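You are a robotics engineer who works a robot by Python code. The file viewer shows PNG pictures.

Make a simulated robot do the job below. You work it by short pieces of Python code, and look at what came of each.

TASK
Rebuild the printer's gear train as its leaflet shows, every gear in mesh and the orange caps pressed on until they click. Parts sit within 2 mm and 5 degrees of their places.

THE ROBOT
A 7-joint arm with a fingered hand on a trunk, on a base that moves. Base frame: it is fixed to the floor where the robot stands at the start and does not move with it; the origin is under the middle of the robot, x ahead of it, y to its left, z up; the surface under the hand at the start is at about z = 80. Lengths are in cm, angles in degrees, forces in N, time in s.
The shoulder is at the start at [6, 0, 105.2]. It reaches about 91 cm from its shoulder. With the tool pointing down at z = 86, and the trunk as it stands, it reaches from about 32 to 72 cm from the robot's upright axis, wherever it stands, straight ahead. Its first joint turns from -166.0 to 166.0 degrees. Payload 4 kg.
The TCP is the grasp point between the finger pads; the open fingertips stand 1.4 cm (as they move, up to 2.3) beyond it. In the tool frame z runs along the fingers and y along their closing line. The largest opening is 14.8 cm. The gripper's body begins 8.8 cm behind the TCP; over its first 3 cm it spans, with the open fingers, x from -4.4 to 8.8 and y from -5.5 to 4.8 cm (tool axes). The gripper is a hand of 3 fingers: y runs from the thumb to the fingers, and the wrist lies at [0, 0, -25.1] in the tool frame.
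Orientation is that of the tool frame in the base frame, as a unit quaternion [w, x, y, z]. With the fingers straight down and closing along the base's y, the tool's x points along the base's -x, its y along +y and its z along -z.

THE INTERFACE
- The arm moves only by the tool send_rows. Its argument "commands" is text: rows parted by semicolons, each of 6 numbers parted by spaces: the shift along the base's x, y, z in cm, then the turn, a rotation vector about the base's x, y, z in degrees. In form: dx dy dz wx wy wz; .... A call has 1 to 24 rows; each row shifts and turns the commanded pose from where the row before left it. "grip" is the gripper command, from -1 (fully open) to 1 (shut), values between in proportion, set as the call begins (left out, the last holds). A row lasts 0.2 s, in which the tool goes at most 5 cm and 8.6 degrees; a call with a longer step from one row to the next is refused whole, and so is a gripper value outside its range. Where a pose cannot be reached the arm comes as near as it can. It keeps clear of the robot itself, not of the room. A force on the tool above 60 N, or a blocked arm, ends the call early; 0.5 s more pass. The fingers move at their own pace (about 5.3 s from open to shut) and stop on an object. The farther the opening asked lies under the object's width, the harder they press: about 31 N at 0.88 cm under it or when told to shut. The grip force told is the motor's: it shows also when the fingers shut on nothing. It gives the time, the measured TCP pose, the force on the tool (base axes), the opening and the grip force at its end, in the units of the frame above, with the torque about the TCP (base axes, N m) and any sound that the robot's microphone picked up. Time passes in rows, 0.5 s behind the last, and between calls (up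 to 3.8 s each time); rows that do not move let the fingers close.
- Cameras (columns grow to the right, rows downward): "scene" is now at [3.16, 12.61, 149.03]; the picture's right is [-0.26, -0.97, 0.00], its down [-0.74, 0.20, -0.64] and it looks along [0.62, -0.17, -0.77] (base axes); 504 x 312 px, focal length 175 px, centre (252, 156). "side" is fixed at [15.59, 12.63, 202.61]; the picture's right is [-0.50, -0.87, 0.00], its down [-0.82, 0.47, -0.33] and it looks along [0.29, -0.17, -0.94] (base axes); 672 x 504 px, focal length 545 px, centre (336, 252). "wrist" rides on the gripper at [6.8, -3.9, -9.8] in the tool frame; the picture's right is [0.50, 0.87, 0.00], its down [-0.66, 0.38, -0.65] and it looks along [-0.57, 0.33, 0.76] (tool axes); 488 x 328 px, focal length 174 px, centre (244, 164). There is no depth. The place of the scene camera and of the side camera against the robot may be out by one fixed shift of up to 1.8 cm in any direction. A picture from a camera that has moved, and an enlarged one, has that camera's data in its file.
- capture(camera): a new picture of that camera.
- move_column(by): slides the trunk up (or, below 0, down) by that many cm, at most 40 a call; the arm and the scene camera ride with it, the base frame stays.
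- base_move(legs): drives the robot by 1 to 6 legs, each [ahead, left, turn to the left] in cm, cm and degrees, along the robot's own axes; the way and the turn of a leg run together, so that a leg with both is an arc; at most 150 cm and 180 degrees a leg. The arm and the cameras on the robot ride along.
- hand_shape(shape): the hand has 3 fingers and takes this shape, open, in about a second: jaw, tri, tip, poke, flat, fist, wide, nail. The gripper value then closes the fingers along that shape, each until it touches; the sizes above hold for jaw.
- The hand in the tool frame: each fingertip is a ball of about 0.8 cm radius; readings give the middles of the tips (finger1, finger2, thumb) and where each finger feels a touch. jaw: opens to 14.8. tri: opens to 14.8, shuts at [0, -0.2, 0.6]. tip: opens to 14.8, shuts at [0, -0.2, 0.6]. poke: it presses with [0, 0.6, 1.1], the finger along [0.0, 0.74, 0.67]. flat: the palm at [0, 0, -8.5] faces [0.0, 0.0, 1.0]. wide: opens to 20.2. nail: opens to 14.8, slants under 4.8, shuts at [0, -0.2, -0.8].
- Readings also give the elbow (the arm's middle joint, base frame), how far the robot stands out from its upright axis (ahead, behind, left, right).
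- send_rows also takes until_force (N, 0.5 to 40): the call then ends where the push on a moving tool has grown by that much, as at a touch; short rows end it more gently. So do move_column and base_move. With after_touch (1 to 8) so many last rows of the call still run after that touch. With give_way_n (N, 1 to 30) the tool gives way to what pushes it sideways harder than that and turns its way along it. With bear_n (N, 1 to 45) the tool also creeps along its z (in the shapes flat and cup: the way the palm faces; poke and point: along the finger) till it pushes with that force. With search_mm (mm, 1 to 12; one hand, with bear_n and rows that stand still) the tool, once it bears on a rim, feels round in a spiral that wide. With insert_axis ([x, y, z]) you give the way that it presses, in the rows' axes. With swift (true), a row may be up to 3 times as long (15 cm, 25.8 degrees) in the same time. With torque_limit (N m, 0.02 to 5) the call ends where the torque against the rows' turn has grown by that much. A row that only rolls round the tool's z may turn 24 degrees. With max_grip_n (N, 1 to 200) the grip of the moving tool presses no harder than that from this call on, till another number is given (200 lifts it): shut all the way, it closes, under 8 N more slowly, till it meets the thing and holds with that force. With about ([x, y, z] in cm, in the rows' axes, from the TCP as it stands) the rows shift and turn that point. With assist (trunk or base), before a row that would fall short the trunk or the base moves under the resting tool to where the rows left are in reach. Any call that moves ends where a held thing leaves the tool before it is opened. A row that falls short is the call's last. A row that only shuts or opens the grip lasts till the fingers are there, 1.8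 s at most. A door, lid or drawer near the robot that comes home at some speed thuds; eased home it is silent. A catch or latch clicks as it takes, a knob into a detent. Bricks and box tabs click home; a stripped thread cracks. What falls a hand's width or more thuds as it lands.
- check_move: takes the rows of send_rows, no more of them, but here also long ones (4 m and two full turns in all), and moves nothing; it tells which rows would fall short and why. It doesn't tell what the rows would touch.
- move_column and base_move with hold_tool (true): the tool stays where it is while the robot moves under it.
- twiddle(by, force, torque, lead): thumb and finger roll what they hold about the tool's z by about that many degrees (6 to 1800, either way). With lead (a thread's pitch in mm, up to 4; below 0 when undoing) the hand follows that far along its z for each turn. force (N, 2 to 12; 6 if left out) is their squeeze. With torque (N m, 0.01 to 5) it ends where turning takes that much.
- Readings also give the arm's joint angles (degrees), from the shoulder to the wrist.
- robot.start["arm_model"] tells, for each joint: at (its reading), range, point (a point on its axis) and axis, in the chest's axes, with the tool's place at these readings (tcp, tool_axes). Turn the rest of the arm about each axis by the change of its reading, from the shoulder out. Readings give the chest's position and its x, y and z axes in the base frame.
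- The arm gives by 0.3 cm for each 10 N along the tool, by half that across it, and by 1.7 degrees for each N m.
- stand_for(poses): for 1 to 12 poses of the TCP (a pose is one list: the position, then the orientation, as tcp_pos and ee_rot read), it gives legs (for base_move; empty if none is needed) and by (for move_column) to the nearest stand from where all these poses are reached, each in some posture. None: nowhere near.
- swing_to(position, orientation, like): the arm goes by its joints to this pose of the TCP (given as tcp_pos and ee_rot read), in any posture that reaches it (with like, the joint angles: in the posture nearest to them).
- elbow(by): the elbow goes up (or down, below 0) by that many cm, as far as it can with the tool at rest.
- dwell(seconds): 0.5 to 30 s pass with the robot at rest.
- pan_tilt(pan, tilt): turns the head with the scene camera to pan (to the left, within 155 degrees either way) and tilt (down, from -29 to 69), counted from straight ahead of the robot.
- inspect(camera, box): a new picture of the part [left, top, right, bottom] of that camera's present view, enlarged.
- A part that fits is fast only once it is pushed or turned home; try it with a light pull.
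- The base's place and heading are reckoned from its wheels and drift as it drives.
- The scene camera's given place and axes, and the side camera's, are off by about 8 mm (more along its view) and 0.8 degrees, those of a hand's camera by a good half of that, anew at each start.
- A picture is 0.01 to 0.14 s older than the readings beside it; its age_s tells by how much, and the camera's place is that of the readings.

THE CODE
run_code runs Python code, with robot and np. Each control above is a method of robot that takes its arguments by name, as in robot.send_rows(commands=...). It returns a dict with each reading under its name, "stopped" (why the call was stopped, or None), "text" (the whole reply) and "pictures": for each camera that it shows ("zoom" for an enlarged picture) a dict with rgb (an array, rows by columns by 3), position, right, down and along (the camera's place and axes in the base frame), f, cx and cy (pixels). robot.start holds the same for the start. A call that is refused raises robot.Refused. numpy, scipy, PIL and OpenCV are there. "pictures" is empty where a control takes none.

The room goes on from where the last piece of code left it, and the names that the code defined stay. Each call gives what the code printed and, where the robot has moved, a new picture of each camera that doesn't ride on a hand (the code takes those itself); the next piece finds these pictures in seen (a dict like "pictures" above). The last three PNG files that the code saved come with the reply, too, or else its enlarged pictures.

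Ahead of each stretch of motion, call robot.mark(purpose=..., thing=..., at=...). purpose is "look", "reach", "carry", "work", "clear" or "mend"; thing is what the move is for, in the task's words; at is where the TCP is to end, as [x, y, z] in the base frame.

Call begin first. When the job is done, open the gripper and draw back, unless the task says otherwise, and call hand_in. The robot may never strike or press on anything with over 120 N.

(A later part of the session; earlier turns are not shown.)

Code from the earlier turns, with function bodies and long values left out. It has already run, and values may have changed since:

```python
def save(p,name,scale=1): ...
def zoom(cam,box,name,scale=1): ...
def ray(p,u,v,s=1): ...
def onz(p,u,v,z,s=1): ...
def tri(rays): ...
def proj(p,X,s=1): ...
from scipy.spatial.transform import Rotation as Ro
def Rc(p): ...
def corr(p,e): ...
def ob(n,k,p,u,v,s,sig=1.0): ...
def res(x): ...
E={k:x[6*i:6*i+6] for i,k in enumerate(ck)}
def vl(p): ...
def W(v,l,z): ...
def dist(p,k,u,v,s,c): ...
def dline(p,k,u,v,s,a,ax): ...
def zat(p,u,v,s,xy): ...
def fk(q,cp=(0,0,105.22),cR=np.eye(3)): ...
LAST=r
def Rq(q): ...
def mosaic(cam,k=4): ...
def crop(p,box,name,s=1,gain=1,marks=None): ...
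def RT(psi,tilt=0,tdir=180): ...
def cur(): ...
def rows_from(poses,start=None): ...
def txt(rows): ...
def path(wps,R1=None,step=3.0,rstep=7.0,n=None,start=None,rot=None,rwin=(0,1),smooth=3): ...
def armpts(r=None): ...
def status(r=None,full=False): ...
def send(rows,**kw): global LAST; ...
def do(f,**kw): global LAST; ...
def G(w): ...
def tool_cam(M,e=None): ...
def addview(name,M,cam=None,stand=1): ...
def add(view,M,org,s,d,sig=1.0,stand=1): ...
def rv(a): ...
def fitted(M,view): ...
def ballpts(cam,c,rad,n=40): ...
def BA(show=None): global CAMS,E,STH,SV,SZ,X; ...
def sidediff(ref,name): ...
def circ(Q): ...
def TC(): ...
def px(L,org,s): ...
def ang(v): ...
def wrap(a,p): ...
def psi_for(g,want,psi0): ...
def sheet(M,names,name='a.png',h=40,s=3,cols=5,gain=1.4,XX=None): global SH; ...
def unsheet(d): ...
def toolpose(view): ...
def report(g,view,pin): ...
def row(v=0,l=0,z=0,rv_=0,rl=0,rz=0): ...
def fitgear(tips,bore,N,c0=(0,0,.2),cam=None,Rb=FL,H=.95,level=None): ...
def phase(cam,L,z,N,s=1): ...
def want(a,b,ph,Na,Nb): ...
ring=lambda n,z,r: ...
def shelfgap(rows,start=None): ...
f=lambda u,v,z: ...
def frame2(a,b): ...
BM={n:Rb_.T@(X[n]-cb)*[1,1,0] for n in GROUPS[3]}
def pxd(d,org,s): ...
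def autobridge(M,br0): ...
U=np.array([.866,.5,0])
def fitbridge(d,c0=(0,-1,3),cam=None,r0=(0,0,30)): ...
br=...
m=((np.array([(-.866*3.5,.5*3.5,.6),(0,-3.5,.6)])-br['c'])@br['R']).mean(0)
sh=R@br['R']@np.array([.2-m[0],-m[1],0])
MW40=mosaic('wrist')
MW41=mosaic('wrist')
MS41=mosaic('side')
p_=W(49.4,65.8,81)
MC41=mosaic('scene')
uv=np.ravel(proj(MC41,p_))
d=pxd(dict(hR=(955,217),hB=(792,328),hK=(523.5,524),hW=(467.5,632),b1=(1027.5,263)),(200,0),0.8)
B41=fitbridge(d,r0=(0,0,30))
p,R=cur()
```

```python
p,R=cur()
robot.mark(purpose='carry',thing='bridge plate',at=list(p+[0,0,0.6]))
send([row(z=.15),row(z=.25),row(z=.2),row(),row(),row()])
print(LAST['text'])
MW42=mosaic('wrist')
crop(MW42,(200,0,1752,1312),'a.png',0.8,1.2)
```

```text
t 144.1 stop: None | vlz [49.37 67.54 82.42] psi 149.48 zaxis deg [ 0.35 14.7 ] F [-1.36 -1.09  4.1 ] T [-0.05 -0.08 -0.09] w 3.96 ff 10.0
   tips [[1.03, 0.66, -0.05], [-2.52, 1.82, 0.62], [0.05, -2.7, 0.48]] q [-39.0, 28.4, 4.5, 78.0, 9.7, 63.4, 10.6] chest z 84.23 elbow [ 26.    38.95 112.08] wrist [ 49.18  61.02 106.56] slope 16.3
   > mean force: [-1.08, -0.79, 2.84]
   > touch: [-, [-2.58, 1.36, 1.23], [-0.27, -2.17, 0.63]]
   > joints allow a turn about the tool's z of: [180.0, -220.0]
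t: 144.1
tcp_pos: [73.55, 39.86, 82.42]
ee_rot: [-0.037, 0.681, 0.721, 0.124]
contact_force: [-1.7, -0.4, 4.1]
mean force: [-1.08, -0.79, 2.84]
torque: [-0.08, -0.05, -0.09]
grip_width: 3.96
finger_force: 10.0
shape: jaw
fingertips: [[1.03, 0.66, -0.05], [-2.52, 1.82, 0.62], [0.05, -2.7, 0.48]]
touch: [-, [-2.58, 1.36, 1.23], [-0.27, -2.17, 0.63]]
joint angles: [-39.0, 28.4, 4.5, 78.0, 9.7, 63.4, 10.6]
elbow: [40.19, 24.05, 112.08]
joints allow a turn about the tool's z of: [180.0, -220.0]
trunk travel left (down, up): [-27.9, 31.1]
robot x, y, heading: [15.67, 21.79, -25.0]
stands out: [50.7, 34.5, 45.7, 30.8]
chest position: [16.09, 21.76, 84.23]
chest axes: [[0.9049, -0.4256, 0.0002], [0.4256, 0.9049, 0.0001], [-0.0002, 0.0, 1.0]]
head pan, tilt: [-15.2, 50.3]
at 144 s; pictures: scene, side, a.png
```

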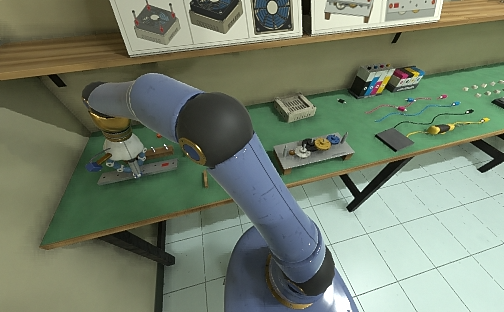

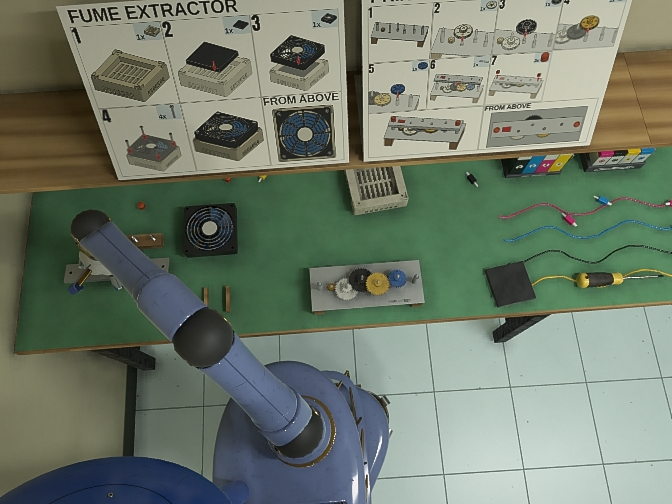

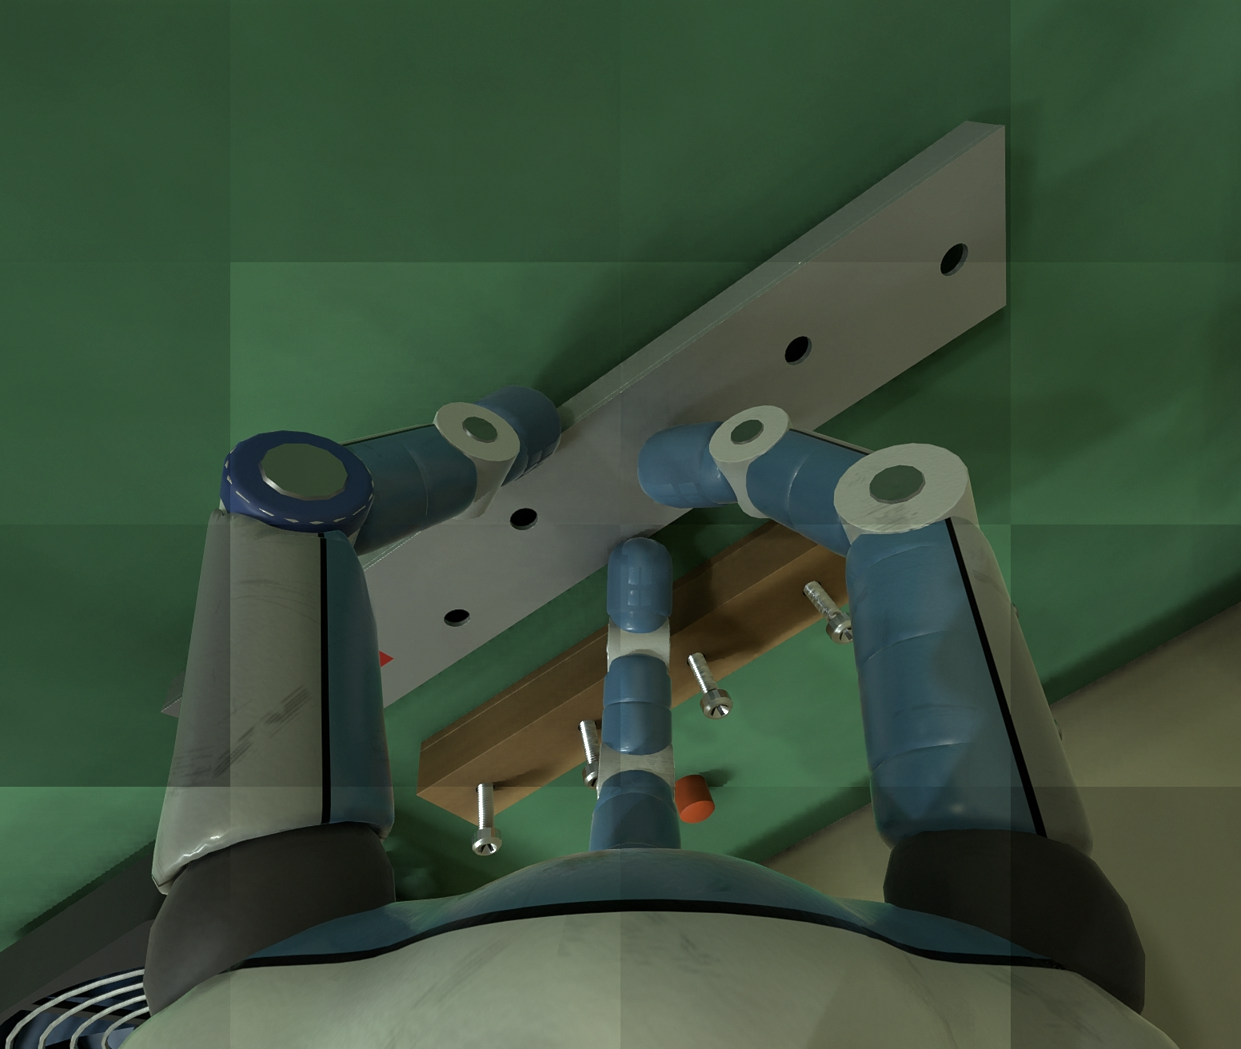

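```python
d=pxd(dict(hR=(954,259),hB=(798,349.5),hK=(523.5,519),hW=(456.5,617.5),b1=(1006,305),b4=(1005,126)),(200,0),0.8)
B42=fitbridge(d,r0=(0,0,30))
p,R=cur()
print('centre',vl(p+R@B42['c']))
print('touch in bridge',(np.array([t for t in LAST['touch'] if t is not None and not isinstance(t,str)])-B42['c'])@B42['R'])
for t in LAST['fingertips']: print(vl(p+R@np.array(t)))
print(np.array([vl(R@B42['R'][:,k]) for k in range(3)]))
for k in ['b1','b2','b3','b4']: print(k, vl(p+R@(B42['c']+B42['R']@(BM[k]+[0,0,-1]))))
crop(MW42,(700,400,1200,850),'a.png',2.5,1.4)
MC42=mosaic('scene')
uv=np.ravel(proj(MC42,W(49.4,65.8,81)))
crop(MC42,(uv[0]-200,uv[1]-100,uv[0]+200,uv[1]+120),'c.png',3.5,1.2)
```

```text
bridge in tool [-1.53 -0.45  0.69] rot [ 12.75 -12.17  30.2 ] rms 0.60 sd [0.01 0.01 0.01 0.24 0.15 0.08]
 tips in bridge frame [[ 2.49  0.51  1.37]
 [ 0.22 -2.41  0.53]
 [ 0.22  2.75 -0.16]]
centre [49.72 66.21 81.35]
touch in bridge [[ 0.11 -2.15 -0.19]
 [ 0.23  2.11 -0.21]]
[49.45 68.7  82.78]
[52.18 66.4  81.49]
[46.98 66.45 81.62]
[[ 0.01  1.    0.  ]
 [-0.99  0.01  0.16]
 [ 0.16 -0.    0.99]]
b1 [51.86 78.08 80.02]
b2 [51.6  54.28 80.02]
b3 [47.27 54.31 80.7 ]
b4 [47.51 78.08 80.71]
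at 144 s; pictures: a.png, c.png
```

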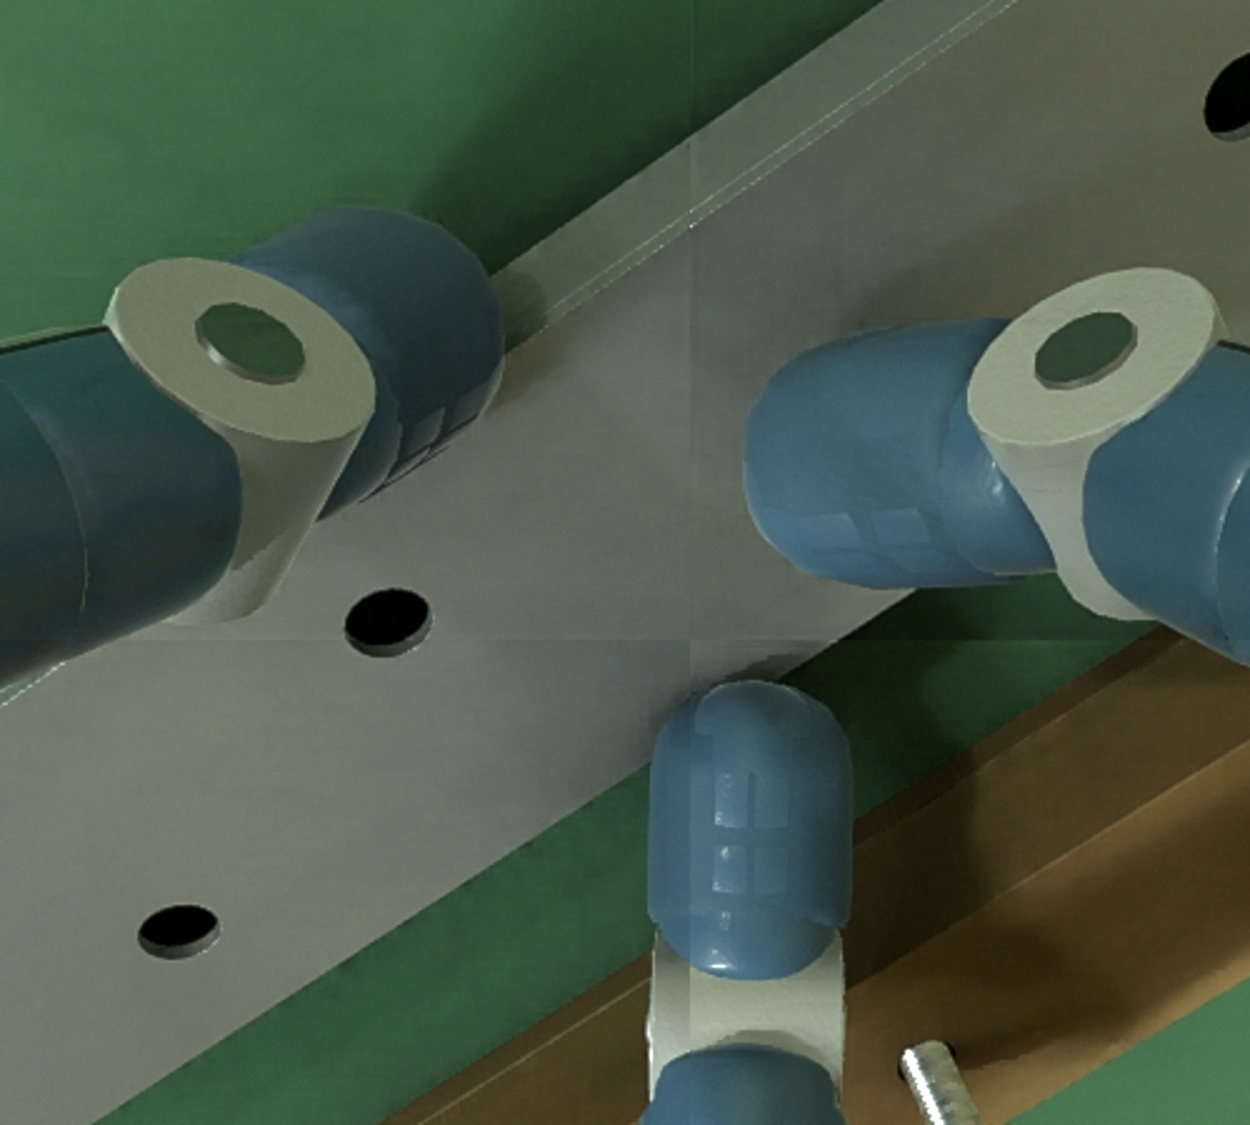

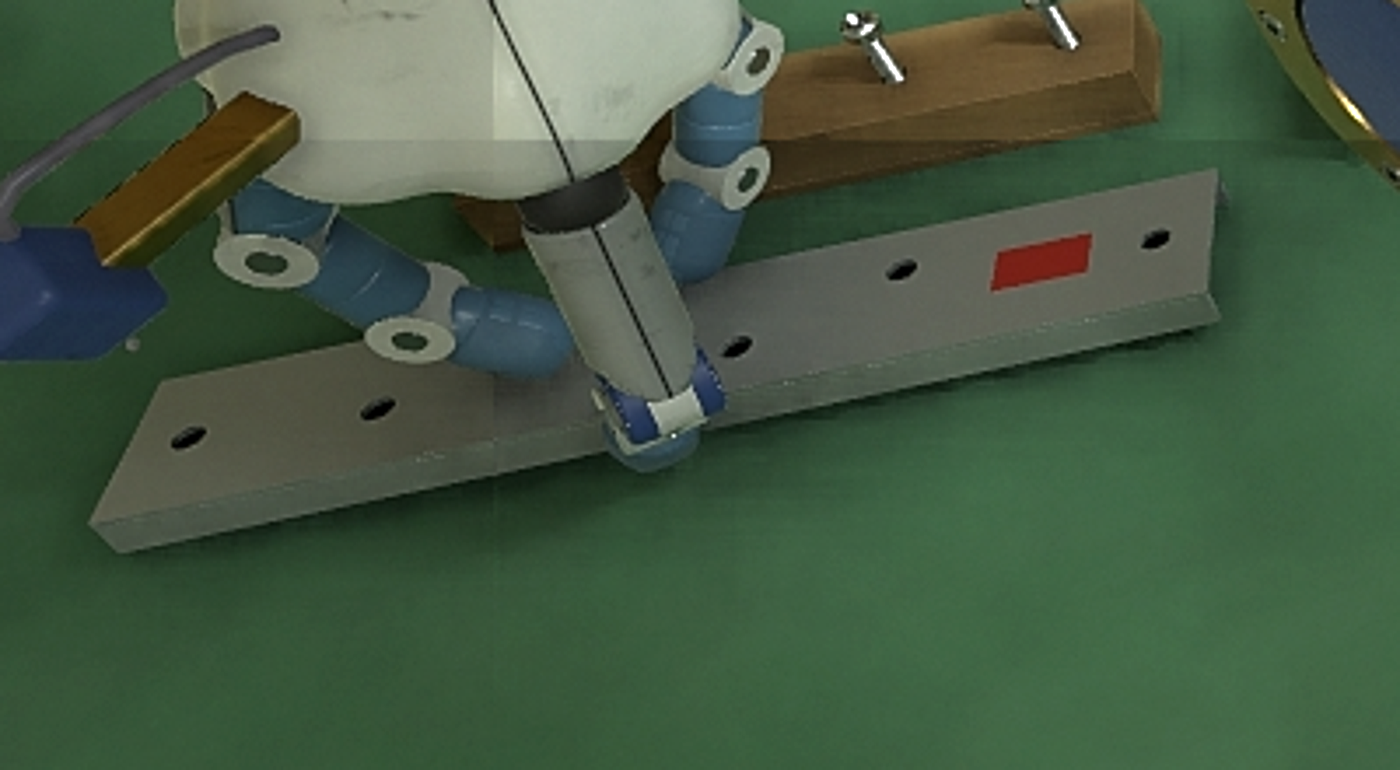

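```python
def ballo(c,r,cam):
    d=np.array(c)-cam['position']; d/=np.linalg.norm(d); a=np.cross(d,[0,0,1]); a/=np.linalg.norm(a); b=np.cross(d,a)
    t=np.linspace(0,2*np.pi,40); return proj(cam,np.array(c)+r*(np.outer(np.cos(t),a)+np.outer(np.sin(t),b)))
mk=np.vstack([ballo(t,0.8,TC()) for t in LAST['fingertips']]+[proj(TC(),np.array(LAST['fingertips']))])
crop(MW42,(700,400,1200,850),'a.png',2.5,1.4,marks=mk)
MS42=mosaic('side')
cs=corr(MS42,E['side'])
pts=np.array([W(32.25,l,80) for l in range(40,88,2)])
uv=proj(cs,pts); print(uv.min(0),uv.max(0))
crop(MS42,(40,1100,1040,1500),'b.png',1.6,1.2,marks=uv)
uv=proj(MC42,pts); print(uv.min(0),uv.max(0))
crop(MC42,(100,750,1000,1050),'c.png',1.8,1.2,marks=uv)
```

```text
[ 100.23 1346.9 ] [ 928.51 1414.41]
[191.31 802.57] [913.49 978.62]
at 144 s; pictures: a.png, b.png, c.png
```

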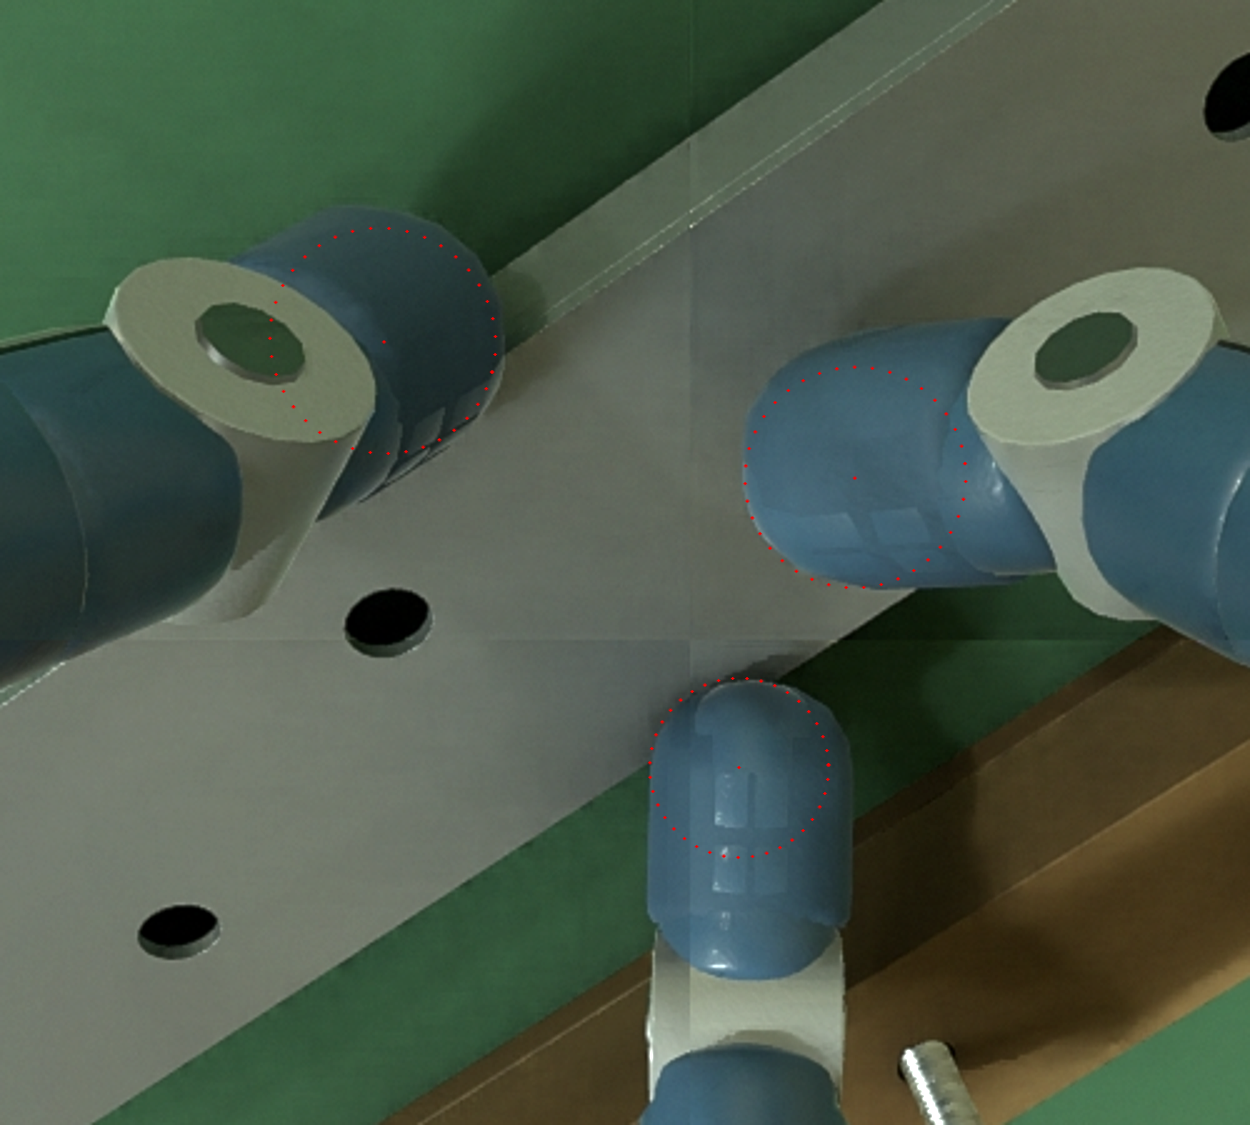

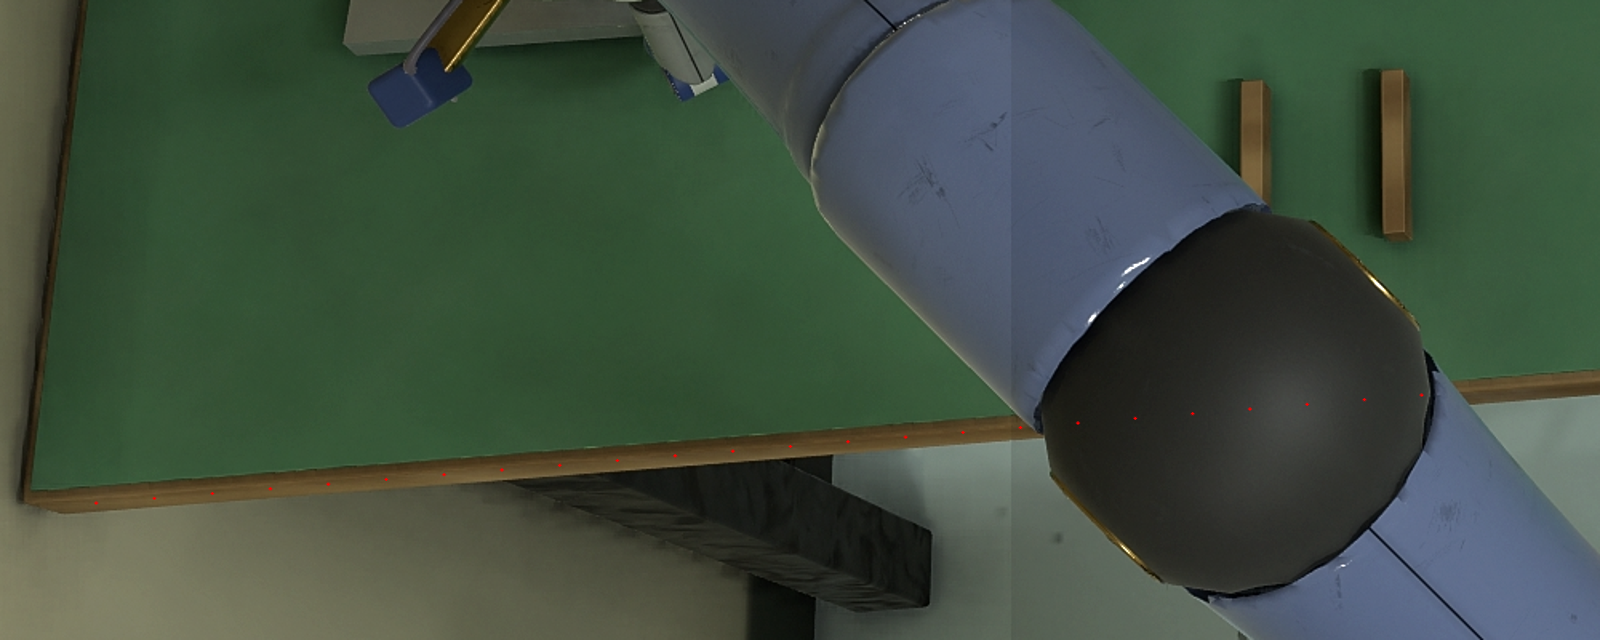

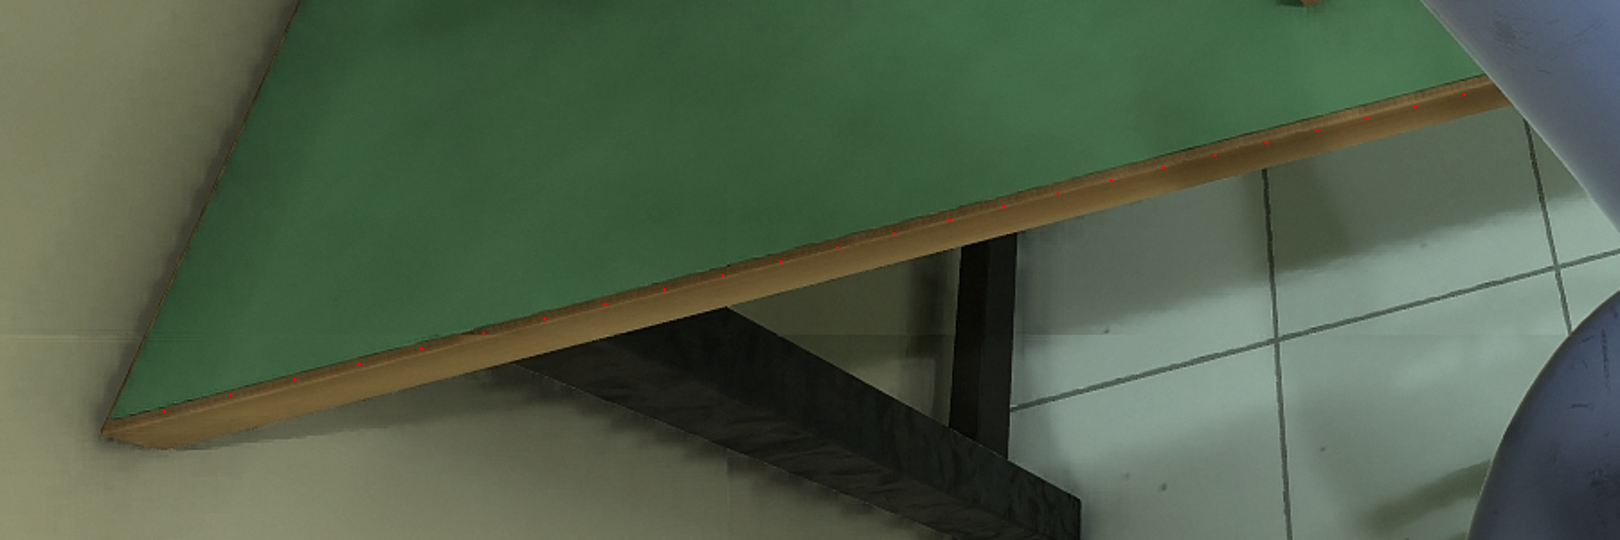

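```python
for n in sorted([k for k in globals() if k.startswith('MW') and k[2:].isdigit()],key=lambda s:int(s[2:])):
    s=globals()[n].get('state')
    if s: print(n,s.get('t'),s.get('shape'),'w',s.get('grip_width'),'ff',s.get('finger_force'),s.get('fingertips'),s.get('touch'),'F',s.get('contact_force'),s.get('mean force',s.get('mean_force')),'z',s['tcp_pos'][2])
print(LAST.keys())
```

```text
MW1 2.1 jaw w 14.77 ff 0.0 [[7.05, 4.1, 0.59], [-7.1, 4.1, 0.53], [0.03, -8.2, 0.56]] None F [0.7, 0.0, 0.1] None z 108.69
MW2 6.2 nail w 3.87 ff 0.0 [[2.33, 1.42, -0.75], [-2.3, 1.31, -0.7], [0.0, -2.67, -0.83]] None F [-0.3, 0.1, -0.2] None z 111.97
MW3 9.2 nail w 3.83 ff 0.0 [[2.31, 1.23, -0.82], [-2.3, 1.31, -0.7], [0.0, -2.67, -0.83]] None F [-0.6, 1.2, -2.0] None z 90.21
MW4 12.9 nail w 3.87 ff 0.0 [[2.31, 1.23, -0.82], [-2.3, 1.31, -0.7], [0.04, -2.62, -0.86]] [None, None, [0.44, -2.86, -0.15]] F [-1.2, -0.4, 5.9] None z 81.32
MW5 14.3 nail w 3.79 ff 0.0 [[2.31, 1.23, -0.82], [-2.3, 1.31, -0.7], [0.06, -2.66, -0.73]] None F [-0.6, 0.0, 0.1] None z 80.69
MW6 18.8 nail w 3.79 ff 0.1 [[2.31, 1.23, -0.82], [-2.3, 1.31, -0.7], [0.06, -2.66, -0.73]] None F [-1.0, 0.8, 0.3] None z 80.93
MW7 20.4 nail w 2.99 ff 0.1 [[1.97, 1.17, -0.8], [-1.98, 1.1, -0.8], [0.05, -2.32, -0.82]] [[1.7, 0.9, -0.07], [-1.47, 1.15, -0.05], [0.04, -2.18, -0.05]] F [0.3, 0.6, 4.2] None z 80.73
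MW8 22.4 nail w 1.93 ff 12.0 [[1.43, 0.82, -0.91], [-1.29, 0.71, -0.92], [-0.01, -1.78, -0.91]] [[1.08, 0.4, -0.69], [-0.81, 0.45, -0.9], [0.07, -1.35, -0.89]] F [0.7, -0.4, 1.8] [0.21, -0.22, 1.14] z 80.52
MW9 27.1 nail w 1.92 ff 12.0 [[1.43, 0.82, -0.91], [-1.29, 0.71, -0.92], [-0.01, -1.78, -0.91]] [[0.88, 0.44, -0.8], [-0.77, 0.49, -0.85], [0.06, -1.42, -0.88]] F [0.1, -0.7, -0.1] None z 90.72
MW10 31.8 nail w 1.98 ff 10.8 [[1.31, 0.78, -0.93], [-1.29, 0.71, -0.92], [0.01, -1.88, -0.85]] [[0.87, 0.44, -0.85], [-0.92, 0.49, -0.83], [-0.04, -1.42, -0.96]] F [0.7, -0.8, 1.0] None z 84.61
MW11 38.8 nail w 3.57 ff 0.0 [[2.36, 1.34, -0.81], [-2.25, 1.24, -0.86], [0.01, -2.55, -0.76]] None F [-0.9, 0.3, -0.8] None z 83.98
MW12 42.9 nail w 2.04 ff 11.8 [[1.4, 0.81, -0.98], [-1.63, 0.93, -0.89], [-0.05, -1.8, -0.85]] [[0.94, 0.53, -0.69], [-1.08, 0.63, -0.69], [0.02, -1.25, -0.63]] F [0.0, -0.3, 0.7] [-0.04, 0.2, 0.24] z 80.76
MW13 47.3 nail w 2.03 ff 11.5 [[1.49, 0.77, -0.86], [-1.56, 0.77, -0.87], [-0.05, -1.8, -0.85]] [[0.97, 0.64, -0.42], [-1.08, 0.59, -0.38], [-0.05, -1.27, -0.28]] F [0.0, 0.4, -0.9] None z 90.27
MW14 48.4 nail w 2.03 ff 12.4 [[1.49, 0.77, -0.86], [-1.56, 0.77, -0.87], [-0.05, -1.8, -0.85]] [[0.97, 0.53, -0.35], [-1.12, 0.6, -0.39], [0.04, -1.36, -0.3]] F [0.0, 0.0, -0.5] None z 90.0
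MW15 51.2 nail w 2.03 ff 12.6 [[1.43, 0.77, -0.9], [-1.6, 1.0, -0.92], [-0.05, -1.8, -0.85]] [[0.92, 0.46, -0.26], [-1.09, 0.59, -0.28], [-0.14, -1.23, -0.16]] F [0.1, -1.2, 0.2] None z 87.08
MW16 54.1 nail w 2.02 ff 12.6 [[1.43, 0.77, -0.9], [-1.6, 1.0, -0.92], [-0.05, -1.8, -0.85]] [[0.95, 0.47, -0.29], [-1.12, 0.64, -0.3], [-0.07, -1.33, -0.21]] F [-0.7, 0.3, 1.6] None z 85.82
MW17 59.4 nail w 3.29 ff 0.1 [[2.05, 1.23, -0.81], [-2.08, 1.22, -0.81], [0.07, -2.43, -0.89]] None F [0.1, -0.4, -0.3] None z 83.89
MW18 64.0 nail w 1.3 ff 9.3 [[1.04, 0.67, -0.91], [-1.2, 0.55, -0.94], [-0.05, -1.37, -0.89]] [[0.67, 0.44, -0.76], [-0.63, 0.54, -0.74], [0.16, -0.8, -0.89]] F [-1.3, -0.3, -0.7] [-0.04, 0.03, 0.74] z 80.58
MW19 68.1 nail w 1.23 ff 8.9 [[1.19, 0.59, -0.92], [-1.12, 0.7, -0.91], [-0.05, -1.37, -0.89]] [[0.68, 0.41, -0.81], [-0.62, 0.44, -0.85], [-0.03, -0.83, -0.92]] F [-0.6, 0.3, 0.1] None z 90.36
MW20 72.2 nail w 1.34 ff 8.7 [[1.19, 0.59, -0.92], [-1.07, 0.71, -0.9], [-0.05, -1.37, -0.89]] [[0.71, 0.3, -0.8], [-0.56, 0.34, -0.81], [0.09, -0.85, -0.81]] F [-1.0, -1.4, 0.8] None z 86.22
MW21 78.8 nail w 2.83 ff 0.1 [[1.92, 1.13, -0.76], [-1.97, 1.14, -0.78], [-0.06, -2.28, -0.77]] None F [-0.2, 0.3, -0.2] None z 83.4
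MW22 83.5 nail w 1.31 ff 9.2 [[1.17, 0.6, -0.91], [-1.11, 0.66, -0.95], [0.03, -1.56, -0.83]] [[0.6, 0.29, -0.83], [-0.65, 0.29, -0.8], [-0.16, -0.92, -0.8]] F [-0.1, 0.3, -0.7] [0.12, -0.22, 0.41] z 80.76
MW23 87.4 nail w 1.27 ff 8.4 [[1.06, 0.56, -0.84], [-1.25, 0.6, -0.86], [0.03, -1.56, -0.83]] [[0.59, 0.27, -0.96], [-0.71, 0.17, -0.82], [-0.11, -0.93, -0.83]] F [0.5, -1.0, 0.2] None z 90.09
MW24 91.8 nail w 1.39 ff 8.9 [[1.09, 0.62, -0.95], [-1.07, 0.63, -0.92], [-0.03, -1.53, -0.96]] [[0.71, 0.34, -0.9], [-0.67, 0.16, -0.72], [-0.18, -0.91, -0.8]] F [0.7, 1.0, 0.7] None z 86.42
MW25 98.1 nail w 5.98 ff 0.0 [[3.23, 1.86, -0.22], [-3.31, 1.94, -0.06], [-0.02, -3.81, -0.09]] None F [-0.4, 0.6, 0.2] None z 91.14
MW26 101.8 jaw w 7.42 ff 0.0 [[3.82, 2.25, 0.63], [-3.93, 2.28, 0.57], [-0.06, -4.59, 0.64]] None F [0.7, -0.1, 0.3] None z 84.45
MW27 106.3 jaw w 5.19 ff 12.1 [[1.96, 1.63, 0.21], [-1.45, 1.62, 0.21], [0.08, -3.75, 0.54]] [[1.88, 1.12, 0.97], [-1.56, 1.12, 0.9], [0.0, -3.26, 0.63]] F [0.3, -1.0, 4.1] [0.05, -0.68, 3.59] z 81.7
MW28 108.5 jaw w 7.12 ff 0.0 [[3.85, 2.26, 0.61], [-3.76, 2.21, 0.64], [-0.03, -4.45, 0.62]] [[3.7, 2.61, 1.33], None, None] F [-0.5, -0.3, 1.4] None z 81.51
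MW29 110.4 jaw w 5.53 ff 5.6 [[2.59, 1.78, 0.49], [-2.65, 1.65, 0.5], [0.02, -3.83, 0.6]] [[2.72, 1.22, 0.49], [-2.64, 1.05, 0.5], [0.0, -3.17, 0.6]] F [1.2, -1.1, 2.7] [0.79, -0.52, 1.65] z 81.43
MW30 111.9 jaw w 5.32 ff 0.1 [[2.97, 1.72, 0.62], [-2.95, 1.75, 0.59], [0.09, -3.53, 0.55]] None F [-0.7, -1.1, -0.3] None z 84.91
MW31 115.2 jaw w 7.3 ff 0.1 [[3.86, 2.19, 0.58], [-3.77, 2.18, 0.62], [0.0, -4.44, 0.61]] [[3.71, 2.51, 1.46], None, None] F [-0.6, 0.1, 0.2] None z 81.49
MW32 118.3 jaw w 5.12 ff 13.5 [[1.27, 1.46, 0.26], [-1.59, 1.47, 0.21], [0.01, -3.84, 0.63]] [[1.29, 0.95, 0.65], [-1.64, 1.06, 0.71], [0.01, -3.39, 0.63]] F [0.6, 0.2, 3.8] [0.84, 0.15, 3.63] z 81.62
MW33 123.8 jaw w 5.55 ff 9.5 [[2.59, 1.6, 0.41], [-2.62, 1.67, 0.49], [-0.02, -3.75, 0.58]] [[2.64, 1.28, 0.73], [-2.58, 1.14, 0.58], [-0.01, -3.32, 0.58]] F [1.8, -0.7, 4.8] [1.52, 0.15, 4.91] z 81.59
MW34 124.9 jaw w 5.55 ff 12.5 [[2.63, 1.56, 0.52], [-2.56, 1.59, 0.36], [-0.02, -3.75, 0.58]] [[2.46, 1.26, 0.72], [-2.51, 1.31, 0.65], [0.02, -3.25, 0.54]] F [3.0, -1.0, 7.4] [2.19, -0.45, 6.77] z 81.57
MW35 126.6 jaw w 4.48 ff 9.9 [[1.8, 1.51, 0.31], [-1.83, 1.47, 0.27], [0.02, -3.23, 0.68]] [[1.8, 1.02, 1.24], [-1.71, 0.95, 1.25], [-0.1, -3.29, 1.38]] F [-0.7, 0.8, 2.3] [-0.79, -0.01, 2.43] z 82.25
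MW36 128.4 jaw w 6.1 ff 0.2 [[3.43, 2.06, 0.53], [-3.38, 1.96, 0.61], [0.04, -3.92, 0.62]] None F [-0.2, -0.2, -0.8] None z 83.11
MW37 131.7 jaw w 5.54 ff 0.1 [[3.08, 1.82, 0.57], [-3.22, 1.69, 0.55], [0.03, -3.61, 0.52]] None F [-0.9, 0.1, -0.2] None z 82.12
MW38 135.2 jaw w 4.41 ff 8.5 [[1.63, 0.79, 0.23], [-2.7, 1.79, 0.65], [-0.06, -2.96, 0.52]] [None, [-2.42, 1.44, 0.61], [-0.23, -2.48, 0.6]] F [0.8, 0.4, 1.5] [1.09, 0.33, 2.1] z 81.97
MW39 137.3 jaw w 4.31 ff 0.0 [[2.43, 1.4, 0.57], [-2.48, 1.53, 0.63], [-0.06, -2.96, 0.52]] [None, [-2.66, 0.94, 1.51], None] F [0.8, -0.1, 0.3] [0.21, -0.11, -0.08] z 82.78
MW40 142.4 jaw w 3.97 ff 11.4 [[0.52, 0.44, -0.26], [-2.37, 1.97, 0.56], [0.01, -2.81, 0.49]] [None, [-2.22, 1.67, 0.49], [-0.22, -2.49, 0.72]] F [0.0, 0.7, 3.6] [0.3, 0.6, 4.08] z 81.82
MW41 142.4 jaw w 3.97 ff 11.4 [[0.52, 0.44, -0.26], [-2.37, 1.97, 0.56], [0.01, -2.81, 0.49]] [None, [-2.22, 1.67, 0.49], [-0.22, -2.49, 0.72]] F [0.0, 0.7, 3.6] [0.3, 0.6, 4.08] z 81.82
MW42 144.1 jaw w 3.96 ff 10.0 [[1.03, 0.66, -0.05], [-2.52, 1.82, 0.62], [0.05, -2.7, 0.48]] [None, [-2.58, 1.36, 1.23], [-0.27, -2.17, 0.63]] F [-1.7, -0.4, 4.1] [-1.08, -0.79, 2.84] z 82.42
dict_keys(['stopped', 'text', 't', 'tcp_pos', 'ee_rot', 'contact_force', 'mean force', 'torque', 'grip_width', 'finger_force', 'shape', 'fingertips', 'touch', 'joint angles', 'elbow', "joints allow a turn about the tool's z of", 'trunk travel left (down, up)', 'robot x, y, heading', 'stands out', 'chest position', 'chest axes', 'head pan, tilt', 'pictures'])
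at 144 s; pictures: none, as the robot has not moved
```

```python
p,R=cur()
robot.mark(purpose='mend',thing='bridge plate',at=list(p+W(-3.8,0,1.6)))
rows=[row(0,0,-0.1),row(-0.2,0,-0.15),row(-0.6),row(-0.9),row(-0.9),row(-0.75),row(-0.45),row(0,0,0.5,0,0,0),row(0,0,0.85),row(0,0,0.5)]
send(rows,grip=G(5.4),max_grip_n=20)
if not LAST['stopped']:
    do(robot.hand_shape,shape='nail')
MW43=mosaic('wrist')
crop(MW43,(200,0,1752,1312),'a.png',0.8,1.2)
```

```text
t 146.5 stop: None | vlz [45.68 67.49 83.91] psi 149.77 zaxis deg [ 0.17 14.98] F [ 0.12 -0.72  0.6 ] T [0.03 0.04 0.01] w 5.54 ff 0.0
   tips [[3.0, 1.72, 0.56], [-3.07, 1.76, 0.62], [-0.04, -3.49, 0.49]] q [-41.0, 23.2, 5.3, 83.6, 9.4, 62.5, 13.4] chest z 84.23 elbow [ 23.64  37.85 113.84] wrist [ 45.58  60.98 107.95] slope 16.7
   > joints allow a turn about the tool's z of: [170.0, -230.0]
t 147.4 stop: None | vlz [45.7  67.49 83.89] psi 149.77 zaxis deg [ 0.17 14.98] F [0.95 0.34 0.  ] T [-0.01  0.03 -0.02] w 14.31 ff 0.1
   tips [[7.01, 4.14, 0.66], [-7.02, 4.16, 0.63], [0.03, -8.2, 0.61]] q [-41.0, 23.2, 5.3, 83.6, 9.4, 62.5, 13.4] chest z 84.23 elbow [ 23.64  37.85 113.84] wrist [ 45.58  60.99 107.95] slope 16.7
at 147 s; pictures: scene, side, a.png
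```

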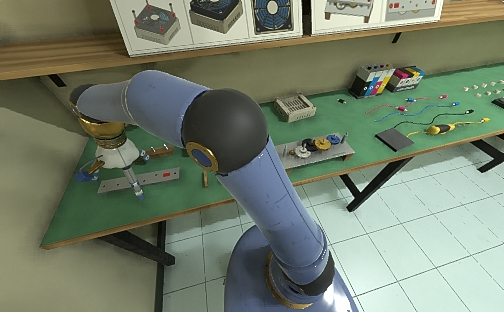

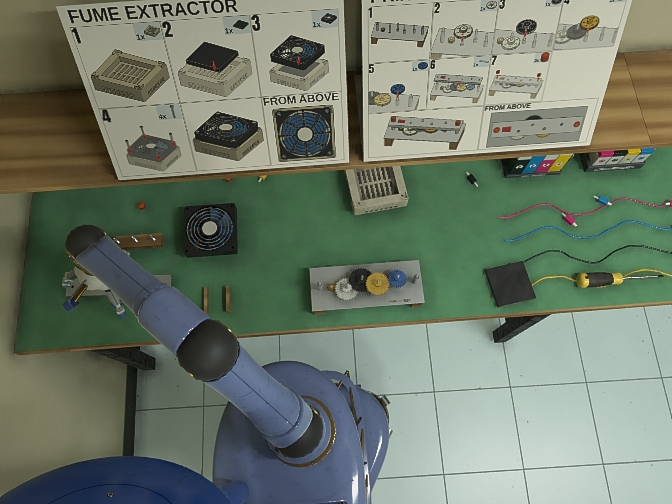

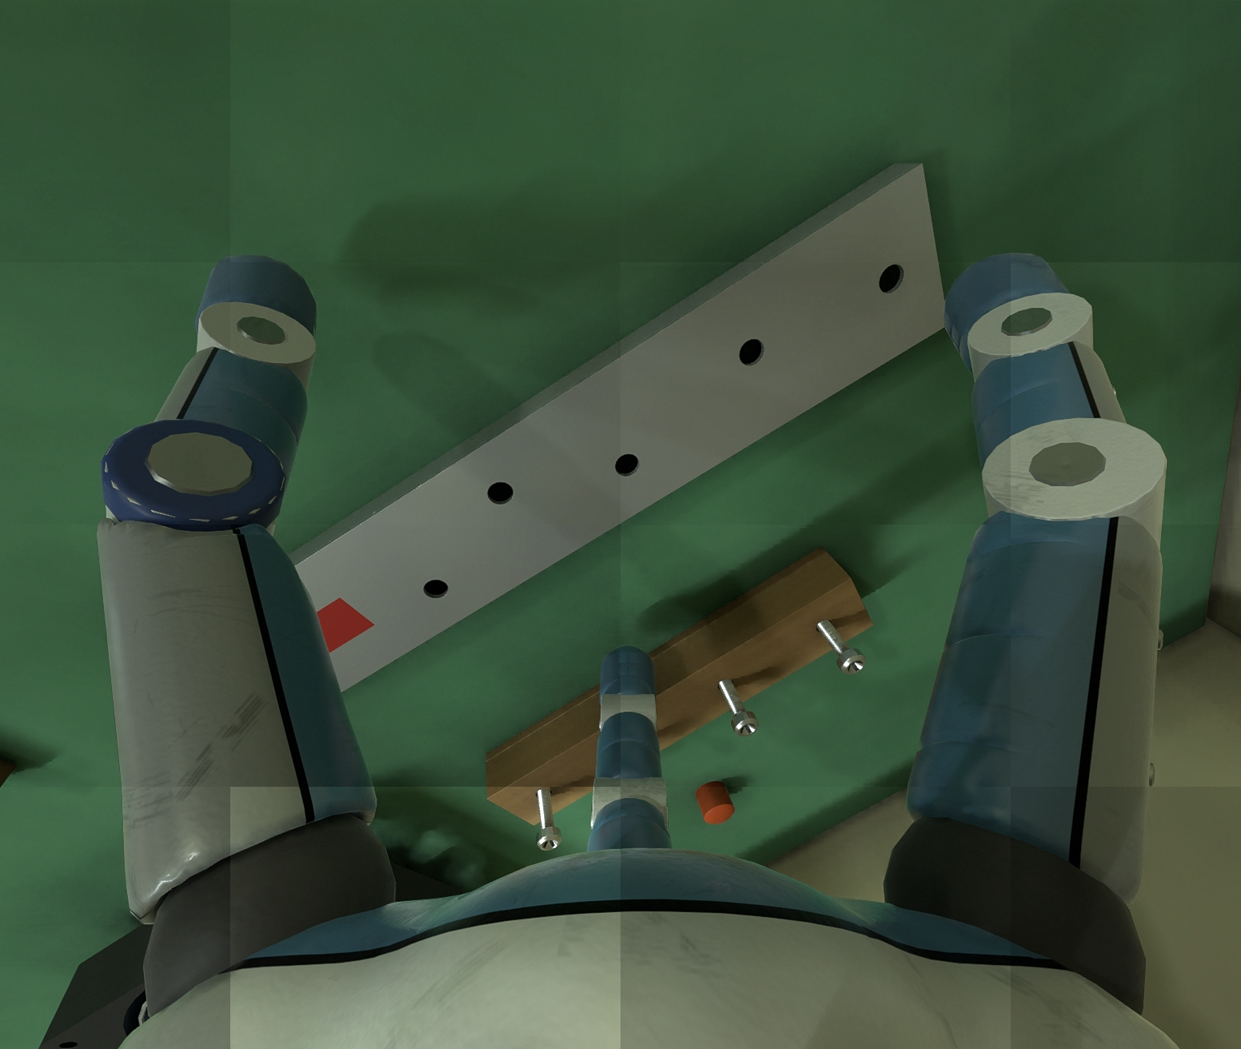

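```python
d=pxd(dict(hR=(891,278.5),hB=(751,352),hY=(626.5,465),hK=(500,493),hW=(435.5,589),b1=(945,327),l0=(340,598),l1=(374,624.5)),(200,0),0.8)
B43=fitbridge(d,r0=(0,0,30))
p,R=cur()
cB=p+R@B43['c']; RB=R@B43['R']
print('centre',vl(cB)); print(np.round(np.array([vl(RB[:,k]) for k in range(3)]),4).tolist())
print('axis',np.degrees(np.arctan2(vl(RB[:,0])[1],vl(RB[:,0])[0])))
mk=proj(TC(),B43['c']+np.array(list(BM.values()))@B43['R'].T)
mk=np.vstack([mk,proj(TC(),B43['c']+np.array([[x,2.2,-1] for x in np.linspace(-8,11.85,12)])@B43['R'].T)])
crop(MW43,(900,150,1450,650),'a.png',2.4,1.5,marks=mk)
```

```text
bridge in tool [-2.39 -0.96  2.18] rot [  4.24 -14.79  31.83] rms 0.84 sd [0.01 0.01 0.01 0.49 0.21 0.09]
 tips in bridge frame [[ 9.9   0.66  4.26]
 [-1.57 -6.8   1.17]
 [-2.13  7.42  1.04]]
centre [46.02 65.59 81.12]
[[0.053, 0.9986, -0.0006], [-0.9985, 0.053, 0.0112], [0.0112, 0.0, 0.9999]]
axis 86.96232975158028
at 147 s; pictures: a.png
```

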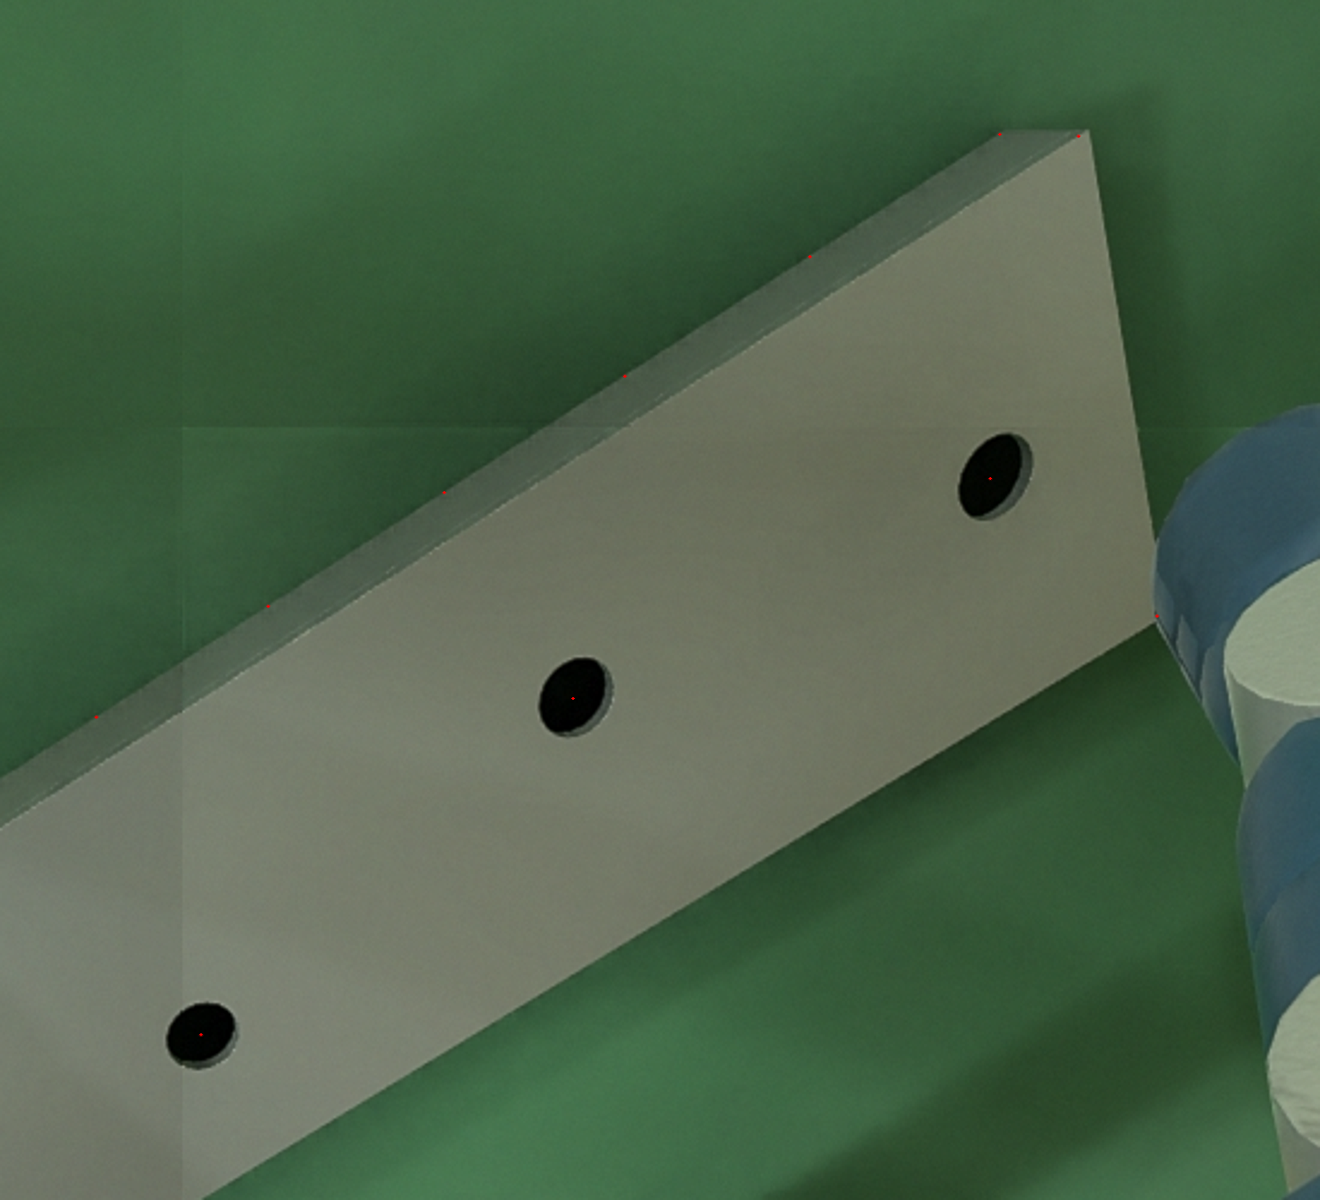

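```python
AX=87.0
R1=RT(AX+60,13.5,AX-180)
ex=W(np.cos(np.radians(AX)),np.sin(np.radians(AX)),0)
def tcp_for(r,zt,zmid,xo=0.2):
    m=cB+ex*xo; m=np.array([m[0],m[1],zmid]); return m-R1@(-r/2*np.array(U)+[0,0,zt])
pt=tcp_for(3.4,-0.57,80.87)      # lateral place from first touch
p1=pt.copy(); p1[2]=tcp_for(3.6,-0.33,81.5)[2]
print(vl(pt),vl(p1),vl(tcp_for(3.2,-0.8,80.85)))
p,R=cur(); n=19; t=np.arange(1,n+1)/n
u=3*t*t-2*t**3; tz=np.clip((t-.35)/.65,0,1); uz=3*tz*tz-2*tz**3
dr=np.degrees(Ro.from_matrix(R1@R.T).as_rotvec())
poses=[(p+(p1-p)*[a,a,b],rv(dr*a)@R) for a,b in zip(u,uz)]
robot.mark(purpose='reach',thing='bridge plate',at=list(pt))
send(rows_from(poses),grip=G(5.6),until_force=4)
MW44=mosaic('wrist')
crop(MW44,(200,0,1752,1312),'a.png',0.8,1.2)
MC44=mosaic('scene')
uv=np.ravel(proj(MC44,cB))
crop(MC44,(uv[0]-200,uv[1]-120,uv[0]+200,uv[1]+120),'c.png',3.5,1.2)
```

```text
[46.12 67.57 80.71] [46.12 67.57 81.6 ] [46.12 67.53 80.45]
Traceback (most recent call last):
  File "code14", line 47, in send
    status(); return LAST
    ~~~~~~^^
  File "code14", line 35, in status
    _,_,pts=armpts(r); f=pts[4]-pts[5]
            ~~~~~~^^^
  File "code14", line 32, in armpts
    return fk(np.array(r['joint angles']),np.array(r['chest position']),np.array(r['chest axes']).T)
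  File "code11", line 18, in fk
    Ri=Ro.from_rotvec(AX[i]*np.radians(q[i]-Q0[i])).as_matrix()
                      ~~^^^
TypeError: 'float' object is not subscriptable
at 153 s; pictures: scene, side
```

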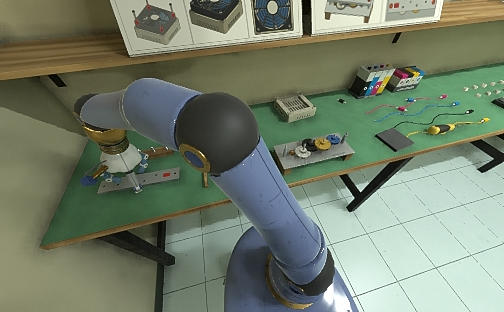

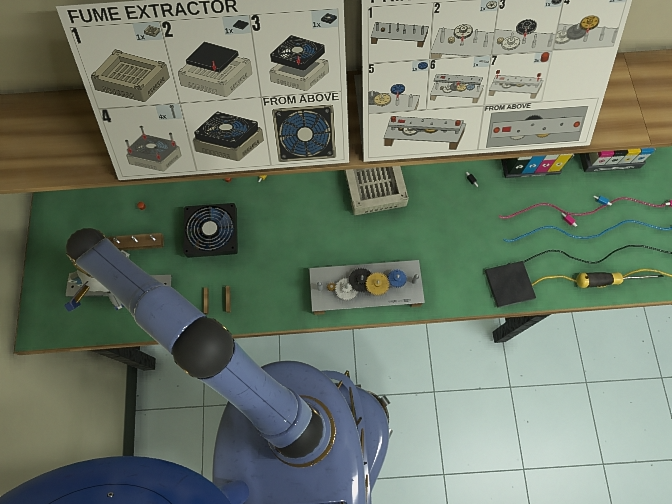

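```python
am=robot.start['arm_model']
AX=np.array(am['axis'],float); AX/=np.linalg.norm(AX,axis=1)[:,None]
status()
MW44=mosaic('wrist')
crop(MW44,(200,0,1752,1312),'a.png',0.8,1.2)
MC44=mosaic('scene')
uv=np.ravel(proj(MC44,cB))
crop(MC44,(uv[0]-200,uv[1]-120,uv[0]+200,uv[1]+120),'c.png',3.5,1.2)
```

```text
t 153.1 stop: None | vlz [46.06 67.77 81.58] psi 147.54 zaxis deg [ 0.72 13.35] F [ 0.71 -0.33 -0.2 ] T [ 0.    0.   -0.01] w 5.48 ff 0.0
   tips [[3.15, 1.79, -0.32], [-3.11, 1.89, -0.37], [-0.02, -3.59, -0.28]] q [-42.1, 25.3, 4.5, 84.2, 7.9, 60.6, 16.0] chest z 84.23 elbow [ 23.92  38.75 113.3 ] wrist [ 45.83  61.82 105.81] slope 19.4
   > joints allow a turn about the tool's z of: [170.0, -230.0]
at 153 s; pictures: a.png, c.png
```

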